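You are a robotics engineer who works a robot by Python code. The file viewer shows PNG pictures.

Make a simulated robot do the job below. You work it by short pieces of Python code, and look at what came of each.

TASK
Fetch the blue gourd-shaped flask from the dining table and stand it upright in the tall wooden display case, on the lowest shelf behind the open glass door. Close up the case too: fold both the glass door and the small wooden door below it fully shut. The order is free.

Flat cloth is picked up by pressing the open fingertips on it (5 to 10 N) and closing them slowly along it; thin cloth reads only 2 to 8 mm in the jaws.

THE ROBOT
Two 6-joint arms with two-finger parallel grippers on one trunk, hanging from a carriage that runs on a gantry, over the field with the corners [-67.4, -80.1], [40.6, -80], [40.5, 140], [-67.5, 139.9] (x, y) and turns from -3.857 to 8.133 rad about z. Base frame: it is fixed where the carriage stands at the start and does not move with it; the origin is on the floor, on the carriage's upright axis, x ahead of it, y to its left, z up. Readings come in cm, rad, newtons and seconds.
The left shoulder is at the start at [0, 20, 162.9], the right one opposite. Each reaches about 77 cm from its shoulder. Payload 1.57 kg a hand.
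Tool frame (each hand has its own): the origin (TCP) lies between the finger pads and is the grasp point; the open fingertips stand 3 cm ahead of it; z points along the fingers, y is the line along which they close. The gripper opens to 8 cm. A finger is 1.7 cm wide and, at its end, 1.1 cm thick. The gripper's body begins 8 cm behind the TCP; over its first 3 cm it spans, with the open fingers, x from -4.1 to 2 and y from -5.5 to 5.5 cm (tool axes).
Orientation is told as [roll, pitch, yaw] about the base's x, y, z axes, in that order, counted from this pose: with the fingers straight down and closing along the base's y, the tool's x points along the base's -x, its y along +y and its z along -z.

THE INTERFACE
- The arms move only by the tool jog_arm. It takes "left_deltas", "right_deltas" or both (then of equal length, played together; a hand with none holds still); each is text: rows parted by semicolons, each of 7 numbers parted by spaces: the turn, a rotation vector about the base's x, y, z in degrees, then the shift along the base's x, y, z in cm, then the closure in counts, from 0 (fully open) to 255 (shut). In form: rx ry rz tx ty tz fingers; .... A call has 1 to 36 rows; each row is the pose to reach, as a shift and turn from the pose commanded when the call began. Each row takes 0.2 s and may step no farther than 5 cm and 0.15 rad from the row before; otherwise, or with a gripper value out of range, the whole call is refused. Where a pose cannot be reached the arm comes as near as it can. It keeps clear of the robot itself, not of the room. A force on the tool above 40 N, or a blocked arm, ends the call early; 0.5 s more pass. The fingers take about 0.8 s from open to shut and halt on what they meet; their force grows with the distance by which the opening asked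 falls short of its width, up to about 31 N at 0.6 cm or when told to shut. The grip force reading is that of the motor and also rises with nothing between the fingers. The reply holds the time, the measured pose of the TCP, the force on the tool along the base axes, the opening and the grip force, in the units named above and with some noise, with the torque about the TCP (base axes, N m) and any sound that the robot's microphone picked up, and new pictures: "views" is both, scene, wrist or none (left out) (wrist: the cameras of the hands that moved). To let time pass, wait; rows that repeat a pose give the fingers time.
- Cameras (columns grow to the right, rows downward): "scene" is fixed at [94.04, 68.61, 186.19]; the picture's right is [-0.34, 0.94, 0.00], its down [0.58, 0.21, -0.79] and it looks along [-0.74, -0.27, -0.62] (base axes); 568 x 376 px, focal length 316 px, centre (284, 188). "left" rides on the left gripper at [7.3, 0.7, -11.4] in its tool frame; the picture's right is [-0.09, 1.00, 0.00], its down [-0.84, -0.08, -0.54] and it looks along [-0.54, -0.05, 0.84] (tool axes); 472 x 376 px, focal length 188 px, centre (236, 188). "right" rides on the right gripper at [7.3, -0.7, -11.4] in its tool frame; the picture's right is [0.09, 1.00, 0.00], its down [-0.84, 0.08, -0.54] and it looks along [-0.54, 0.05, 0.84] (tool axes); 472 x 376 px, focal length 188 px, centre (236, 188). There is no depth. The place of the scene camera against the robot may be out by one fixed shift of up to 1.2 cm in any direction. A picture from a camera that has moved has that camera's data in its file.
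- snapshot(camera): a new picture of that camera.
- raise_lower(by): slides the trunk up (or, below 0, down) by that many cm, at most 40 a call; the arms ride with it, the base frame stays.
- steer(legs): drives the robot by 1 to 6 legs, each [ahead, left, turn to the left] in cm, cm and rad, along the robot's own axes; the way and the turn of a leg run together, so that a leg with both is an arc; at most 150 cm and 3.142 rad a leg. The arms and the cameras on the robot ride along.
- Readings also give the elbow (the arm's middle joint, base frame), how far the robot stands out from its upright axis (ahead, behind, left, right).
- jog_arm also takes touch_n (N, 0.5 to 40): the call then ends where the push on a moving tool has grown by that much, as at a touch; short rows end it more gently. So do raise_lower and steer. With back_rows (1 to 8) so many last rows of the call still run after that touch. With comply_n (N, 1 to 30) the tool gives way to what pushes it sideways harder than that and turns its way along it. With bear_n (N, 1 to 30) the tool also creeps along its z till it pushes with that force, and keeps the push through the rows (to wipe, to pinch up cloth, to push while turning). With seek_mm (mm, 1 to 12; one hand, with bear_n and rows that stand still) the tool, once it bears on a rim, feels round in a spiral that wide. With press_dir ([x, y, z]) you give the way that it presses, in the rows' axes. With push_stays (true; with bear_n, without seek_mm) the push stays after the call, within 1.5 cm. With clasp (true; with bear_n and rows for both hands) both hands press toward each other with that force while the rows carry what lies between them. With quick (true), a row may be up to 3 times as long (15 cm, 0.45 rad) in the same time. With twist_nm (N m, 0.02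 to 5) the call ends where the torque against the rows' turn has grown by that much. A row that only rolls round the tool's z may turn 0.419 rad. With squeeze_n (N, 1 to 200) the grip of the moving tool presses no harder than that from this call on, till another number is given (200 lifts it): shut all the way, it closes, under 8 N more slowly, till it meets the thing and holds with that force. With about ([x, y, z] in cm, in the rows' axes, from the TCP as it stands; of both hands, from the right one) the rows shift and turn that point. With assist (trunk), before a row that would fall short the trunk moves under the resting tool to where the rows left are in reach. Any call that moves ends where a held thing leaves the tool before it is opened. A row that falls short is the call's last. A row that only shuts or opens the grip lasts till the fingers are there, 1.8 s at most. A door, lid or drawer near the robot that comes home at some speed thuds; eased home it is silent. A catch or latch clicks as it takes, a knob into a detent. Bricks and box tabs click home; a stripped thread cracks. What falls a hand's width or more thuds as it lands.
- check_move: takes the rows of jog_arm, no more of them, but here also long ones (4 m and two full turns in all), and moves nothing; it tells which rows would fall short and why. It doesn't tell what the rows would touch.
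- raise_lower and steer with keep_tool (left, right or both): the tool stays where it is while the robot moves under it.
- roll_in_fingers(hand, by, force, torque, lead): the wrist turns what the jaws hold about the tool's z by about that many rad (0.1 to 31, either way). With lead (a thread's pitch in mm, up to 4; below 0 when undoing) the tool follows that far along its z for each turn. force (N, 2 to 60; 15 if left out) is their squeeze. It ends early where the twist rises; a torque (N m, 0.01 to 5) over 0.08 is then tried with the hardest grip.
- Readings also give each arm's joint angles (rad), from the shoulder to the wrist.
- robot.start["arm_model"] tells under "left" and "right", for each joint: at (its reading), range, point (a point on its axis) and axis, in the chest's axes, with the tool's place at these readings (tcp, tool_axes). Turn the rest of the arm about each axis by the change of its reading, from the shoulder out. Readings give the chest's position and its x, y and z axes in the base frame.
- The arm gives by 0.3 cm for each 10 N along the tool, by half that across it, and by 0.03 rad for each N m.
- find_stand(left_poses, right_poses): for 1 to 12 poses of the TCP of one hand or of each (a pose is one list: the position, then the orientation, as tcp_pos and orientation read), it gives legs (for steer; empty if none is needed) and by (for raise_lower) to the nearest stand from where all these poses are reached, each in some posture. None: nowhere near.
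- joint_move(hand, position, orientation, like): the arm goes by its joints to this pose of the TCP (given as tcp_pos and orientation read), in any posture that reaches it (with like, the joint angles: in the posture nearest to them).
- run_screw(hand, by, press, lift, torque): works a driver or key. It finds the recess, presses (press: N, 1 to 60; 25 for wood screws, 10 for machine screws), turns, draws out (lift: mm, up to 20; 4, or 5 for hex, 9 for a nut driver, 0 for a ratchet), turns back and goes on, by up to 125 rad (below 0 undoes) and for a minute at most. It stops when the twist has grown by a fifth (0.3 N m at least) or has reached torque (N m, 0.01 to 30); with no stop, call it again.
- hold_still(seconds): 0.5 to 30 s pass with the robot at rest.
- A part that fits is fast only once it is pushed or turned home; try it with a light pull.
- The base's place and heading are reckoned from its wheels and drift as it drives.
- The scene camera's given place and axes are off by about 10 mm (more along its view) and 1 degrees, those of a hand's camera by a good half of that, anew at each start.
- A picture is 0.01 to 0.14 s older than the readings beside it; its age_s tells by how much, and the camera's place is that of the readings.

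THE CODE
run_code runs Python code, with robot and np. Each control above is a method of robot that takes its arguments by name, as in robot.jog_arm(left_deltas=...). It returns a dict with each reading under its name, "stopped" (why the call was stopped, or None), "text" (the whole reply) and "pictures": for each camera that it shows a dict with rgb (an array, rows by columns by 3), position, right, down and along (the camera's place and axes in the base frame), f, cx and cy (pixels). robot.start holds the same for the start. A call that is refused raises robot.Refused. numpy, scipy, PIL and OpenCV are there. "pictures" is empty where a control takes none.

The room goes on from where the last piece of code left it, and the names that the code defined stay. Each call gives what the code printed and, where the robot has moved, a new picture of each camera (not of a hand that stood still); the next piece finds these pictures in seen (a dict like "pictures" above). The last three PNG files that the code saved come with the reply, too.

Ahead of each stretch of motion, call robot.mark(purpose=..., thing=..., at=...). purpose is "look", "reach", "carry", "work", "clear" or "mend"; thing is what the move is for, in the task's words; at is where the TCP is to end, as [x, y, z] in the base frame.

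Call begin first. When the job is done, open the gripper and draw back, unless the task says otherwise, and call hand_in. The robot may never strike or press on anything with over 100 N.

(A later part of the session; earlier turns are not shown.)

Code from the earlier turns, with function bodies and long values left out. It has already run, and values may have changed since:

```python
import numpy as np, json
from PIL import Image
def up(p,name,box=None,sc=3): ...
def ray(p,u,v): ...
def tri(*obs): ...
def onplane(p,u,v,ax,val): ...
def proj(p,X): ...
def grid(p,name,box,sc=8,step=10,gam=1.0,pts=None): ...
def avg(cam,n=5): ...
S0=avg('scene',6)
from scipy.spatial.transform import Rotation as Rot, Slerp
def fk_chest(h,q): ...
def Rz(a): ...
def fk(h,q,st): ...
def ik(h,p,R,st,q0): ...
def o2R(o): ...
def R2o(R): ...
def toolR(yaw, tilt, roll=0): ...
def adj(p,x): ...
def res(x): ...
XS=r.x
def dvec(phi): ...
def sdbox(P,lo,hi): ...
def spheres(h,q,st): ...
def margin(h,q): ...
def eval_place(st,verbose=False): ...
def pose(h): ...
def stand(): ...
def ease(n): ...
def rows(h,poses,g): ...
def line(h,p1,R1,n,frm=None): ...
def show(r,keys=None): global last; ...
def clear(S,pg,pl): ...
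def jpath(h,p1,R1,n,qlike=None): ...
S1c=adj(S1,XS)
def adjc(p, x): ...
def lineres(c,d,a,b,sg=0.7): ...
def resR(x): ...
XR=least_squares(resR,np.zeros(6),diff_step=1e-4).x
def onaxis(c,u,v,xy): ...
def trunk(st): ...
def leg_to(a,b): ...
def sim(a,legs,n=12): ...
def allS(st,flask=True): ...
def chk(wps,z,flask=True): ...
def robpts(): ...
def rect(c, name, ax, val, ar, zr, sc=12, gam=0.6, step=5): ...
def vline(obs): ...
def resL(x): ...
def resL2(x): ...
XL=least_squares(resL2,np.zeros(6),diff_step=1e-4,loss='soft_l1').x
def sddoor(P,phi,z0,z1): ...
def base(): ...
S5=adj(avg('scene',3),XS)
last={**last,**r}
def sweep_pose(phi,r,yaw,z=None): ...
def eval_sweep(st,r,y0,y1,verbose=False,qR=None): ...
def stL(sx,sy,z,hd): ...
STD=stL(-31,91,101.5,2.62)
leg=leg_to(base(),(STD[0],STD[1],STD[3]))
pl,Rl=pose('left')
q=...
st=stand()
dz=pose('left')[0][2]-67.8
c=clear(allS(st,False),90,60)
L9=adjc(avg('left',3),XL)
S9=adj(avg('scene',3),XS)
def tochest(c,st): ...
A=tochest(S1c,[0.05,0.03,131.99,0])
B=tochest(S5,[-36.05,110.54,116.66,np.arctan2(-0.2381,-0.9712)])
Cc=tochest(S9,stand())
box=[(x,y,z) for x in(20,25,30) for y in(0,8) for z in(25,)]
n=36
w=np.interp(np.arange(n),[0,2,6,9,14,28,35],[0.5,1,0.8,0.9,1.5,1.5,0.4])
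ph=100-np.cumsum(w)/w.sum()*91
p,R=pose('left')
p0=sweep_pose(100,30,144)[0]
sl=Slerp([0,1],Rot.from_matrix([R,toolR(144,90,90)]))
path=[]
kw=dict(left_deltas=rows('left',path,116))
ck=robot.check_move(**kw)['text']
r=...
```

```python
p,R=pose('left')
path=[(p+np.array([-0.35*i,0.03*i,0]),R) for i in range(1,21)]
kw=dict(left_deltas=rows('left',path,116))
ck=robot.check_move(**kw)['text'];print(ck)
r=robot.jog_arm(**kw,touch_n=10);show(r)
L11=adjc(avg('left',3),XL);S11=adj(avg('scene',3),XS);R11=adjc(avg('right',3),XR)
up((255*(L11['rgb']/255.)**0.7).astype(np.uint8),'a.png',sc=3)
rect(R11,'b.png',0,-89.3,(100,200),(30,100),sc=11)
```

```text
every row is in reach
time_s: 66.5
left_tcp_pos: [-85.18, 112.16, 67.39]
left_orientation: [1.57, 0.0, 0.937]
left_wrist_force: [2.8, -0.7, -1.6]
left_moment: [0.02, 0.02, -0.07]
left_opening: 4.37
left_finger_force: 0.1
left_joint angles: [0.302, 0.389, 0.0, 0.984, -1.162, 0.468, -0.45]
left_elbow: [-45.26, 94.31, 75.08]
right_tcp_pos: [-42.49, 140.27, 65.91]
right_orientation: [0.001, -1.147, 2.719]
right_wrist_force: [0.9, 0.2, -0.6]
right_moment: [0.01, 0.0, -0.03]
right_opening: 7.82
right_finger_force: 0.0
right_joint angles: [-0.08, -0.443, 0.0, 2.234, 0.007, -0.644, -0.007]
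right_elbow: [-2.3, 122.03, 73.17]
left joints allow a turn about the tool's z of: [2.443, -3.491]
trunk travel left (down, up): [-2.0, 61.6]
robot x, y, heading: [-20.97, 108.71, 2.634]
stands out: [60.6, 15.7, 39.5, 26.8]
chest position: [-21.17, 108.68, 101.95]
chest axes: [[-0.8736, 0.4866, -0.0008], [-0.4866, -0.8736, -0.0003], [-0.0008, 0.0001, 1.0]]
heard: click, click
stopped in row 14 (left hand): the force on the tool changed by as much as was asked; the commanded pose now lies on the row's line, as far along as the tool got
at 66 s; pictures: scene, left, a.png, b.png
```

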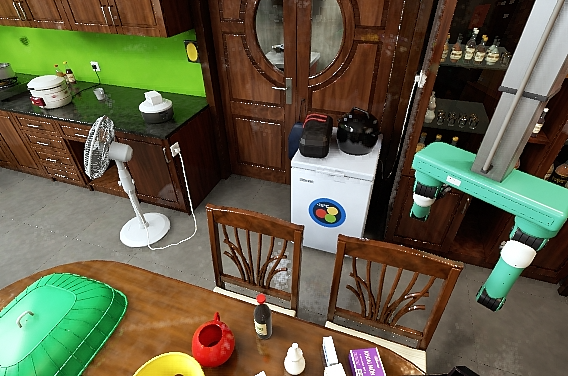

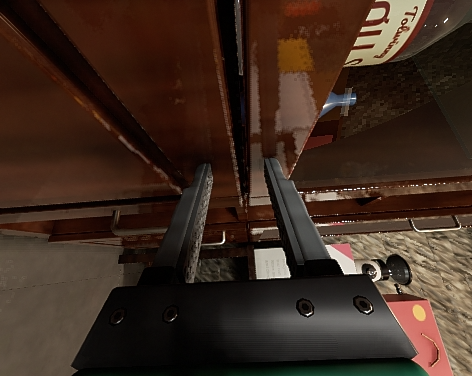

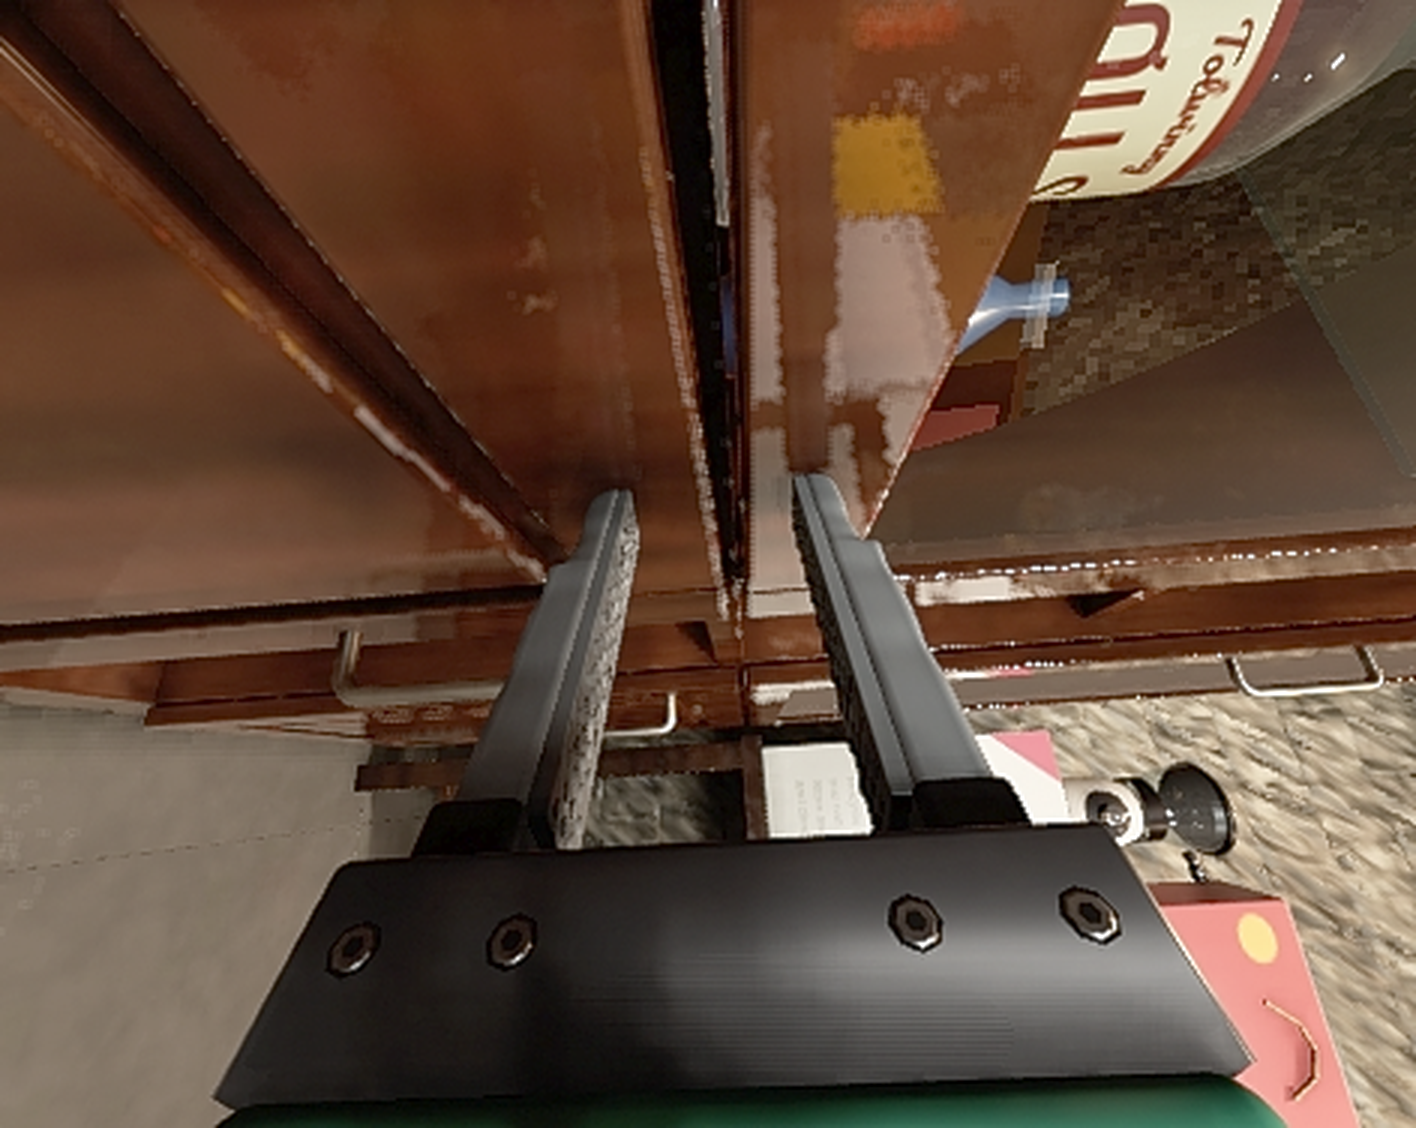

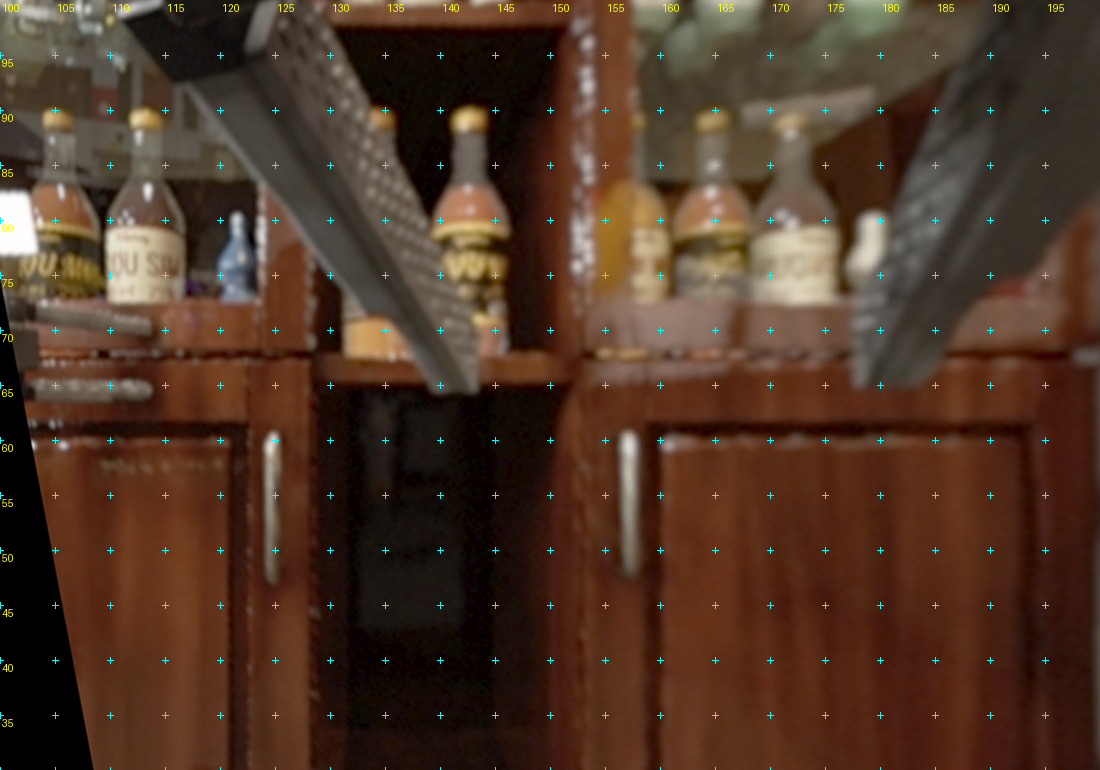

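```python
grid(L11,'a.png',(90,170,300,260),7,gam=0.6)
grid(L11,'b.png',(290,150,472,250),7,gam=0.6)
print(L11['position'],R11['position'])
# glass rail's top edge and lower rail's bottom edge as level lines
print('glass rail top',[onplane(L11,u,v,2,72.4) for u,v in[(372.5,0),(345,62),(318,119),(290,178)]])
print('low rail bottom',[onplane(L11,u,v,2,61.5) for u,v in[(30,0),(100,86),(160,150),(188,186)]])
```

```text
[-80.5119523   99.56066213  67.82858815] [-30.36208462 135.60331874  63.43999354]
glass rail top [array([-88.17, 103.44,  72.4 ]), array([-88.06, 105.42,  72.4 ]), array([-88.06, 108.88,  72.4 ]), array([-88.07, 117.56,  72.4 ])]
low rail bottom [array([-88.52, 102.5 ,  61.5 ]), array([-88.33, 105.49,  61.5 ]), array([-88.7 , 111.52,  61.5 ]), array([-88.42, 118.38,  61.5 ])]
at 66 s; pictures: a.png, b.png
```

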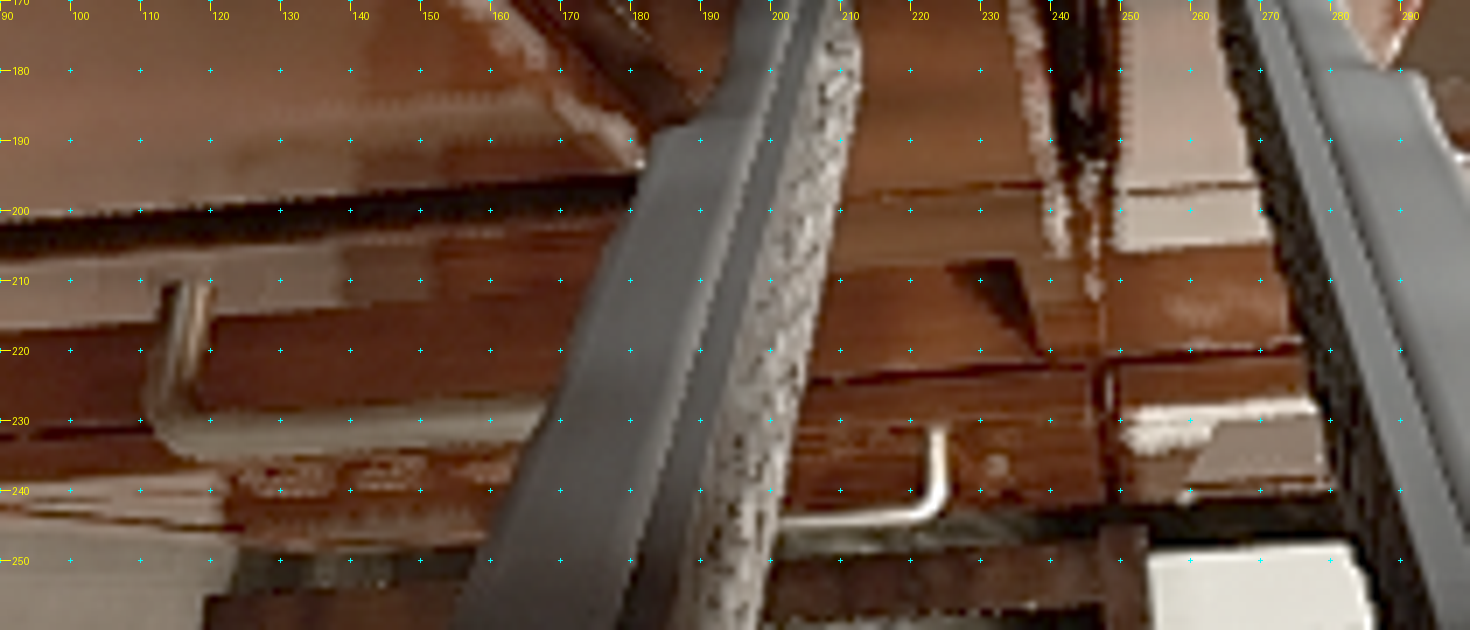

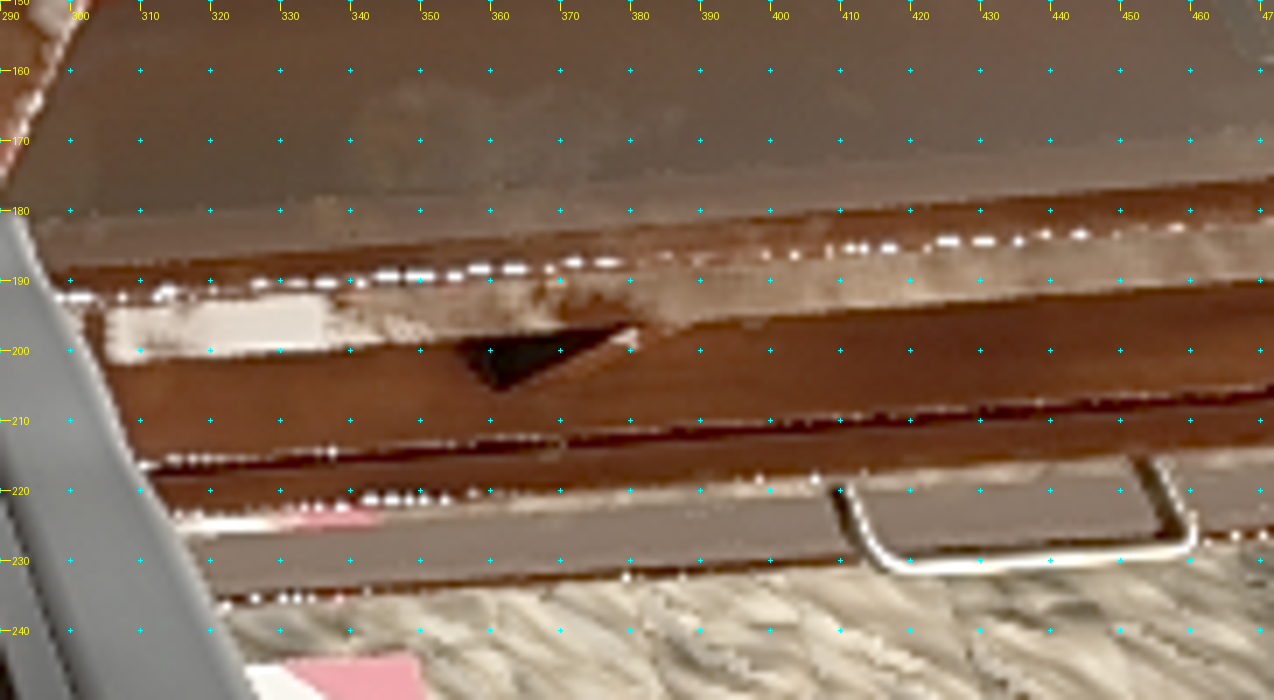

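```python
print('free edges',onplane(L11,260,205.5,1,127.7),onplane(L11,220,208.3,1,127.7),'right door',onplane(L11,260,227.5,1,153),onplane(L11,260,242.5,1,196.5))
p,R=pose('left');pE=p+np.array([17,-3,0]);n=10
path=line('left',pE,toolR(147,90,90),n);g=np.interp(np.arange(n),[0,2,7],[116,116,0])
kw=dict(left_deltas=rows('left',path,g),right_deltas=rows('right',[pose('right')]*n,0))
q=np.array(last['left_joint angles'])
for P,RR in path[1::2]:
    q,e=ik('left',P,RR,stand(),q);print(q.round(2),round(e,2))
ck=robot.check_move(**kw)['text'];print(ck)
if ck.startswith('every'):
    robot.mark(purpose='clear',thing='glass door and small wooden door',at=pE.round(1).tolist())
    r=robot.jog_arm(**kw);show(r)
L12=adjc(avg('left',3),XL);S12=adj(avg('scene',4),XS);R12=adjc(avg('right',3),XR)
rect(L12,'a.png',0,-88.1,(90,200),(20,135),sc=9)
rect(R12,'b.png',0,-88.1,(85,200),(30,105),sc=10)
d=np.abs(S12['rgb'].astype(int)-S0['rgb'].astype(int)).max(2)
Image.fromarray(np.clip(d*3,0,255).astype(np.uint8)).resize((1136,752)).save('c.png')
print('glass rail top',[onplane(L12,u,v,2,72.4) for u,v in[]])
```

```text
free edges [-88.16 127.7   69.78] [-88.17 127.7   63.58] right door [-88.71 153.    70.9 ] [-88.09 196.5   72.68]
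[ 0.3   0.31  0.    1.11 -1.25  0.44 -0.35] 0.0
[ 0.28  0.14  0.    1.36 -1.4   0.39 -0.19] 0.0
[ 0.26 -0.05  0.    1.58 -1.48  0.35 -0.1 ] 0.0
[ 0.23 -0.19  0.    1.72 -1.46  0.3  -0.12] 0.0
[ 0.21 -0.24  0.    1.77 -1.42  0.28 -0.16] 0.0
every row is in reach
time_s: 68.8
left_tcp_pos: [-68.41, 109.08, 67.42]
left_orientation: [1.572, -0.006, 0.998]
left_wrist_force: [0.1, -0.6, 0.5]
left_moment: [0.0, 0.03, 0.05]
left_opening: 8.0
left_finger_force: 0.2
left_joint angles: [0.211, -0.237, 0.0, 1.766, -1.419, 0.279, -0.154]
left_elbow: [-27.15, 90.09, 71.72]
right_tcp_pos: [-42.58, 140.31, 65.99]
right_orientation: [0.001, -1.149, 2.719]
right_wrist_force: [0.0, -0.5, 0.2]
right_moment: [0.0, 0.01, 0.03]
right_opening: 7.82
right_finger_force: 0.1
right_joint angles: [-0.08, -0.443, 0.0, 2.234, 0.007, -0.644, -0.007]
right_elbow: [-2.3, 122.03, 73.17]
left joints allow a turn about the tool's z of: [2.793, -3.142]
right joints allow a turn about the tool's z of: [2.967, -2.967]
trunk travel left (down, up): [-2.0, 61.6]
robot x, y, heading: [-20.96, 108.71, 2.634]
stands out: [44.5, 15.6, 33.2, 26.8]
chest position: [-21.21, 108.69, 101.82]
chest axes: [[-0.8736, 0.4866, -0.0001], [-0.4866, -0.8736, 0.0], [-0.0001, 0.0, 1.0]]
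glass rail top []
at 69 s; pictures: scene, left, a.png, b.png, c.png
```

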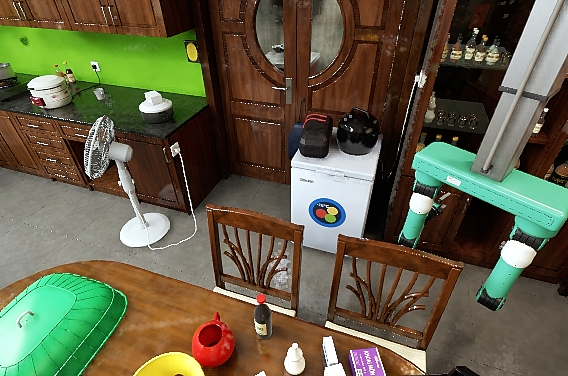

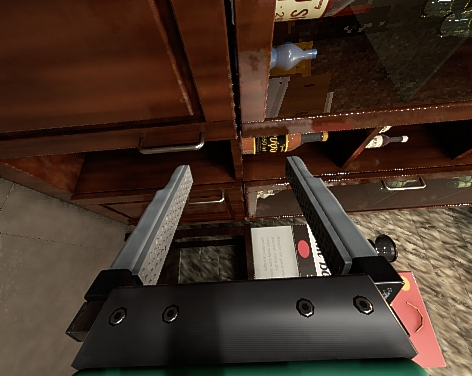

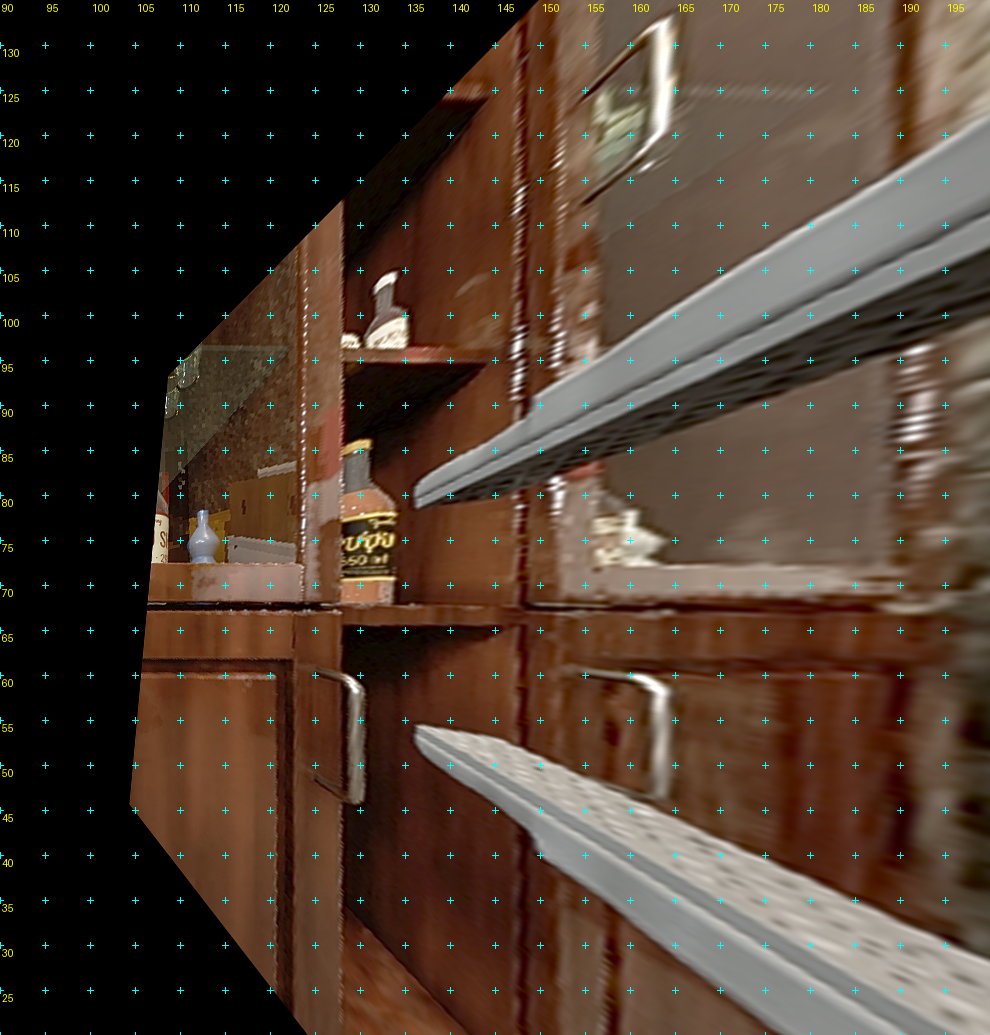

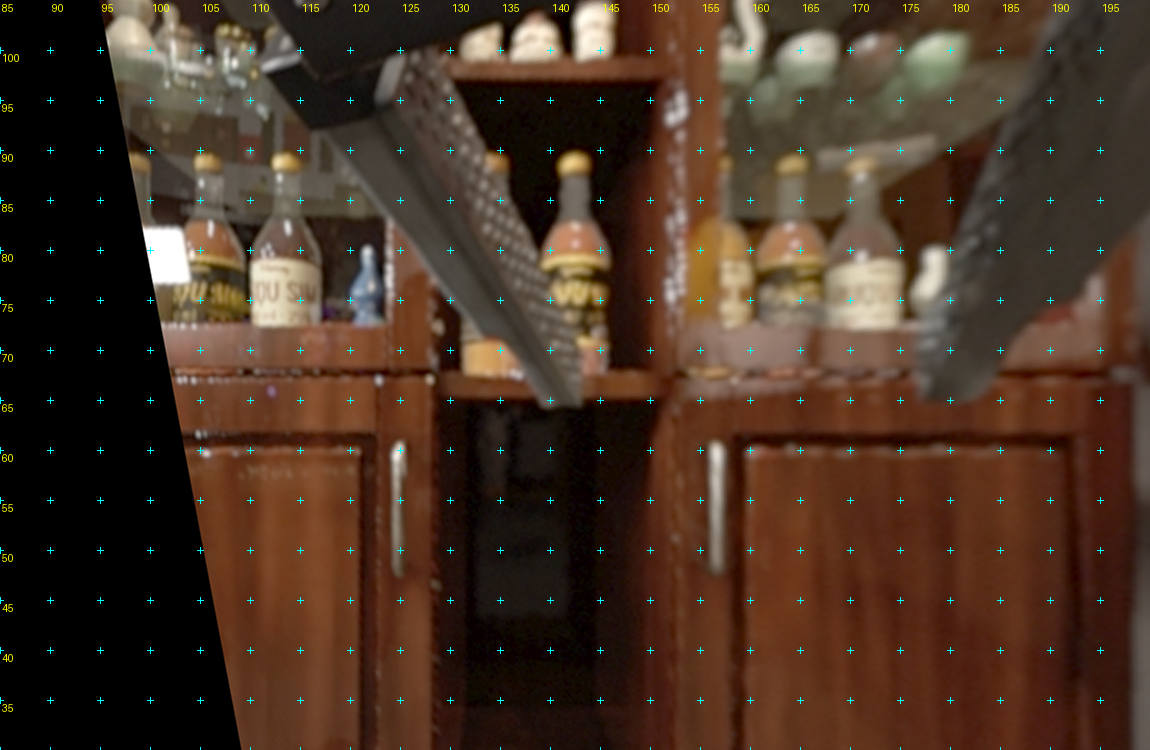

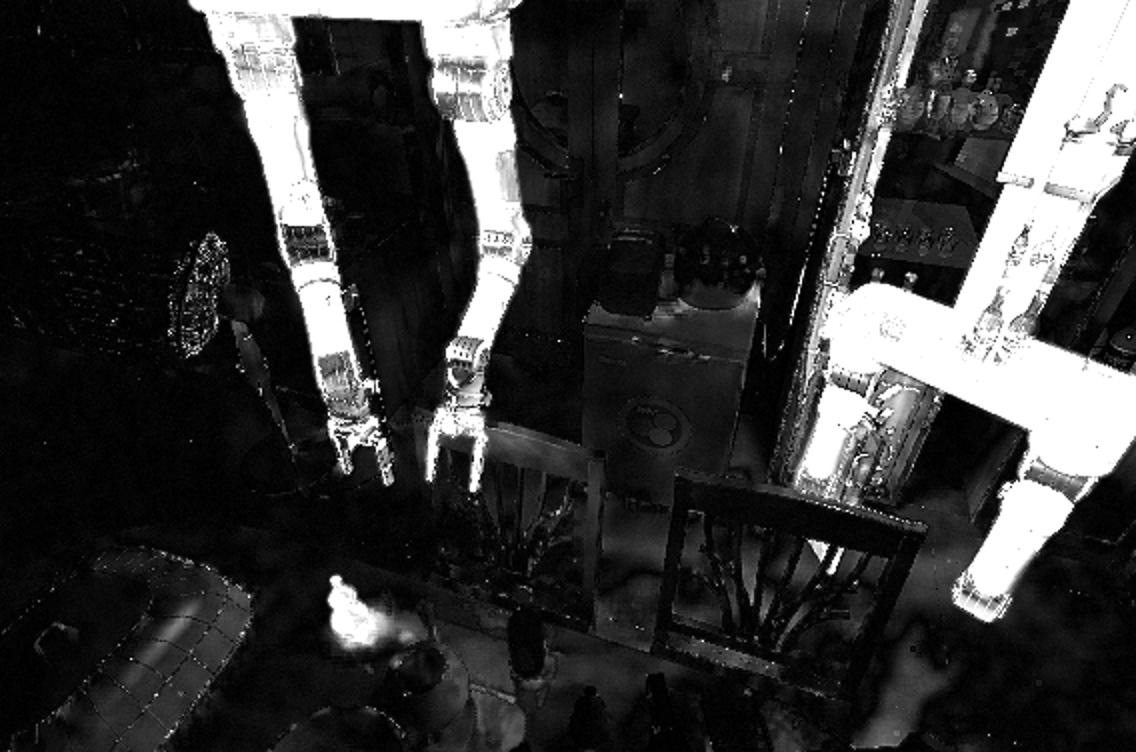

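Request:
hand_in()

```text
Handed in.
```

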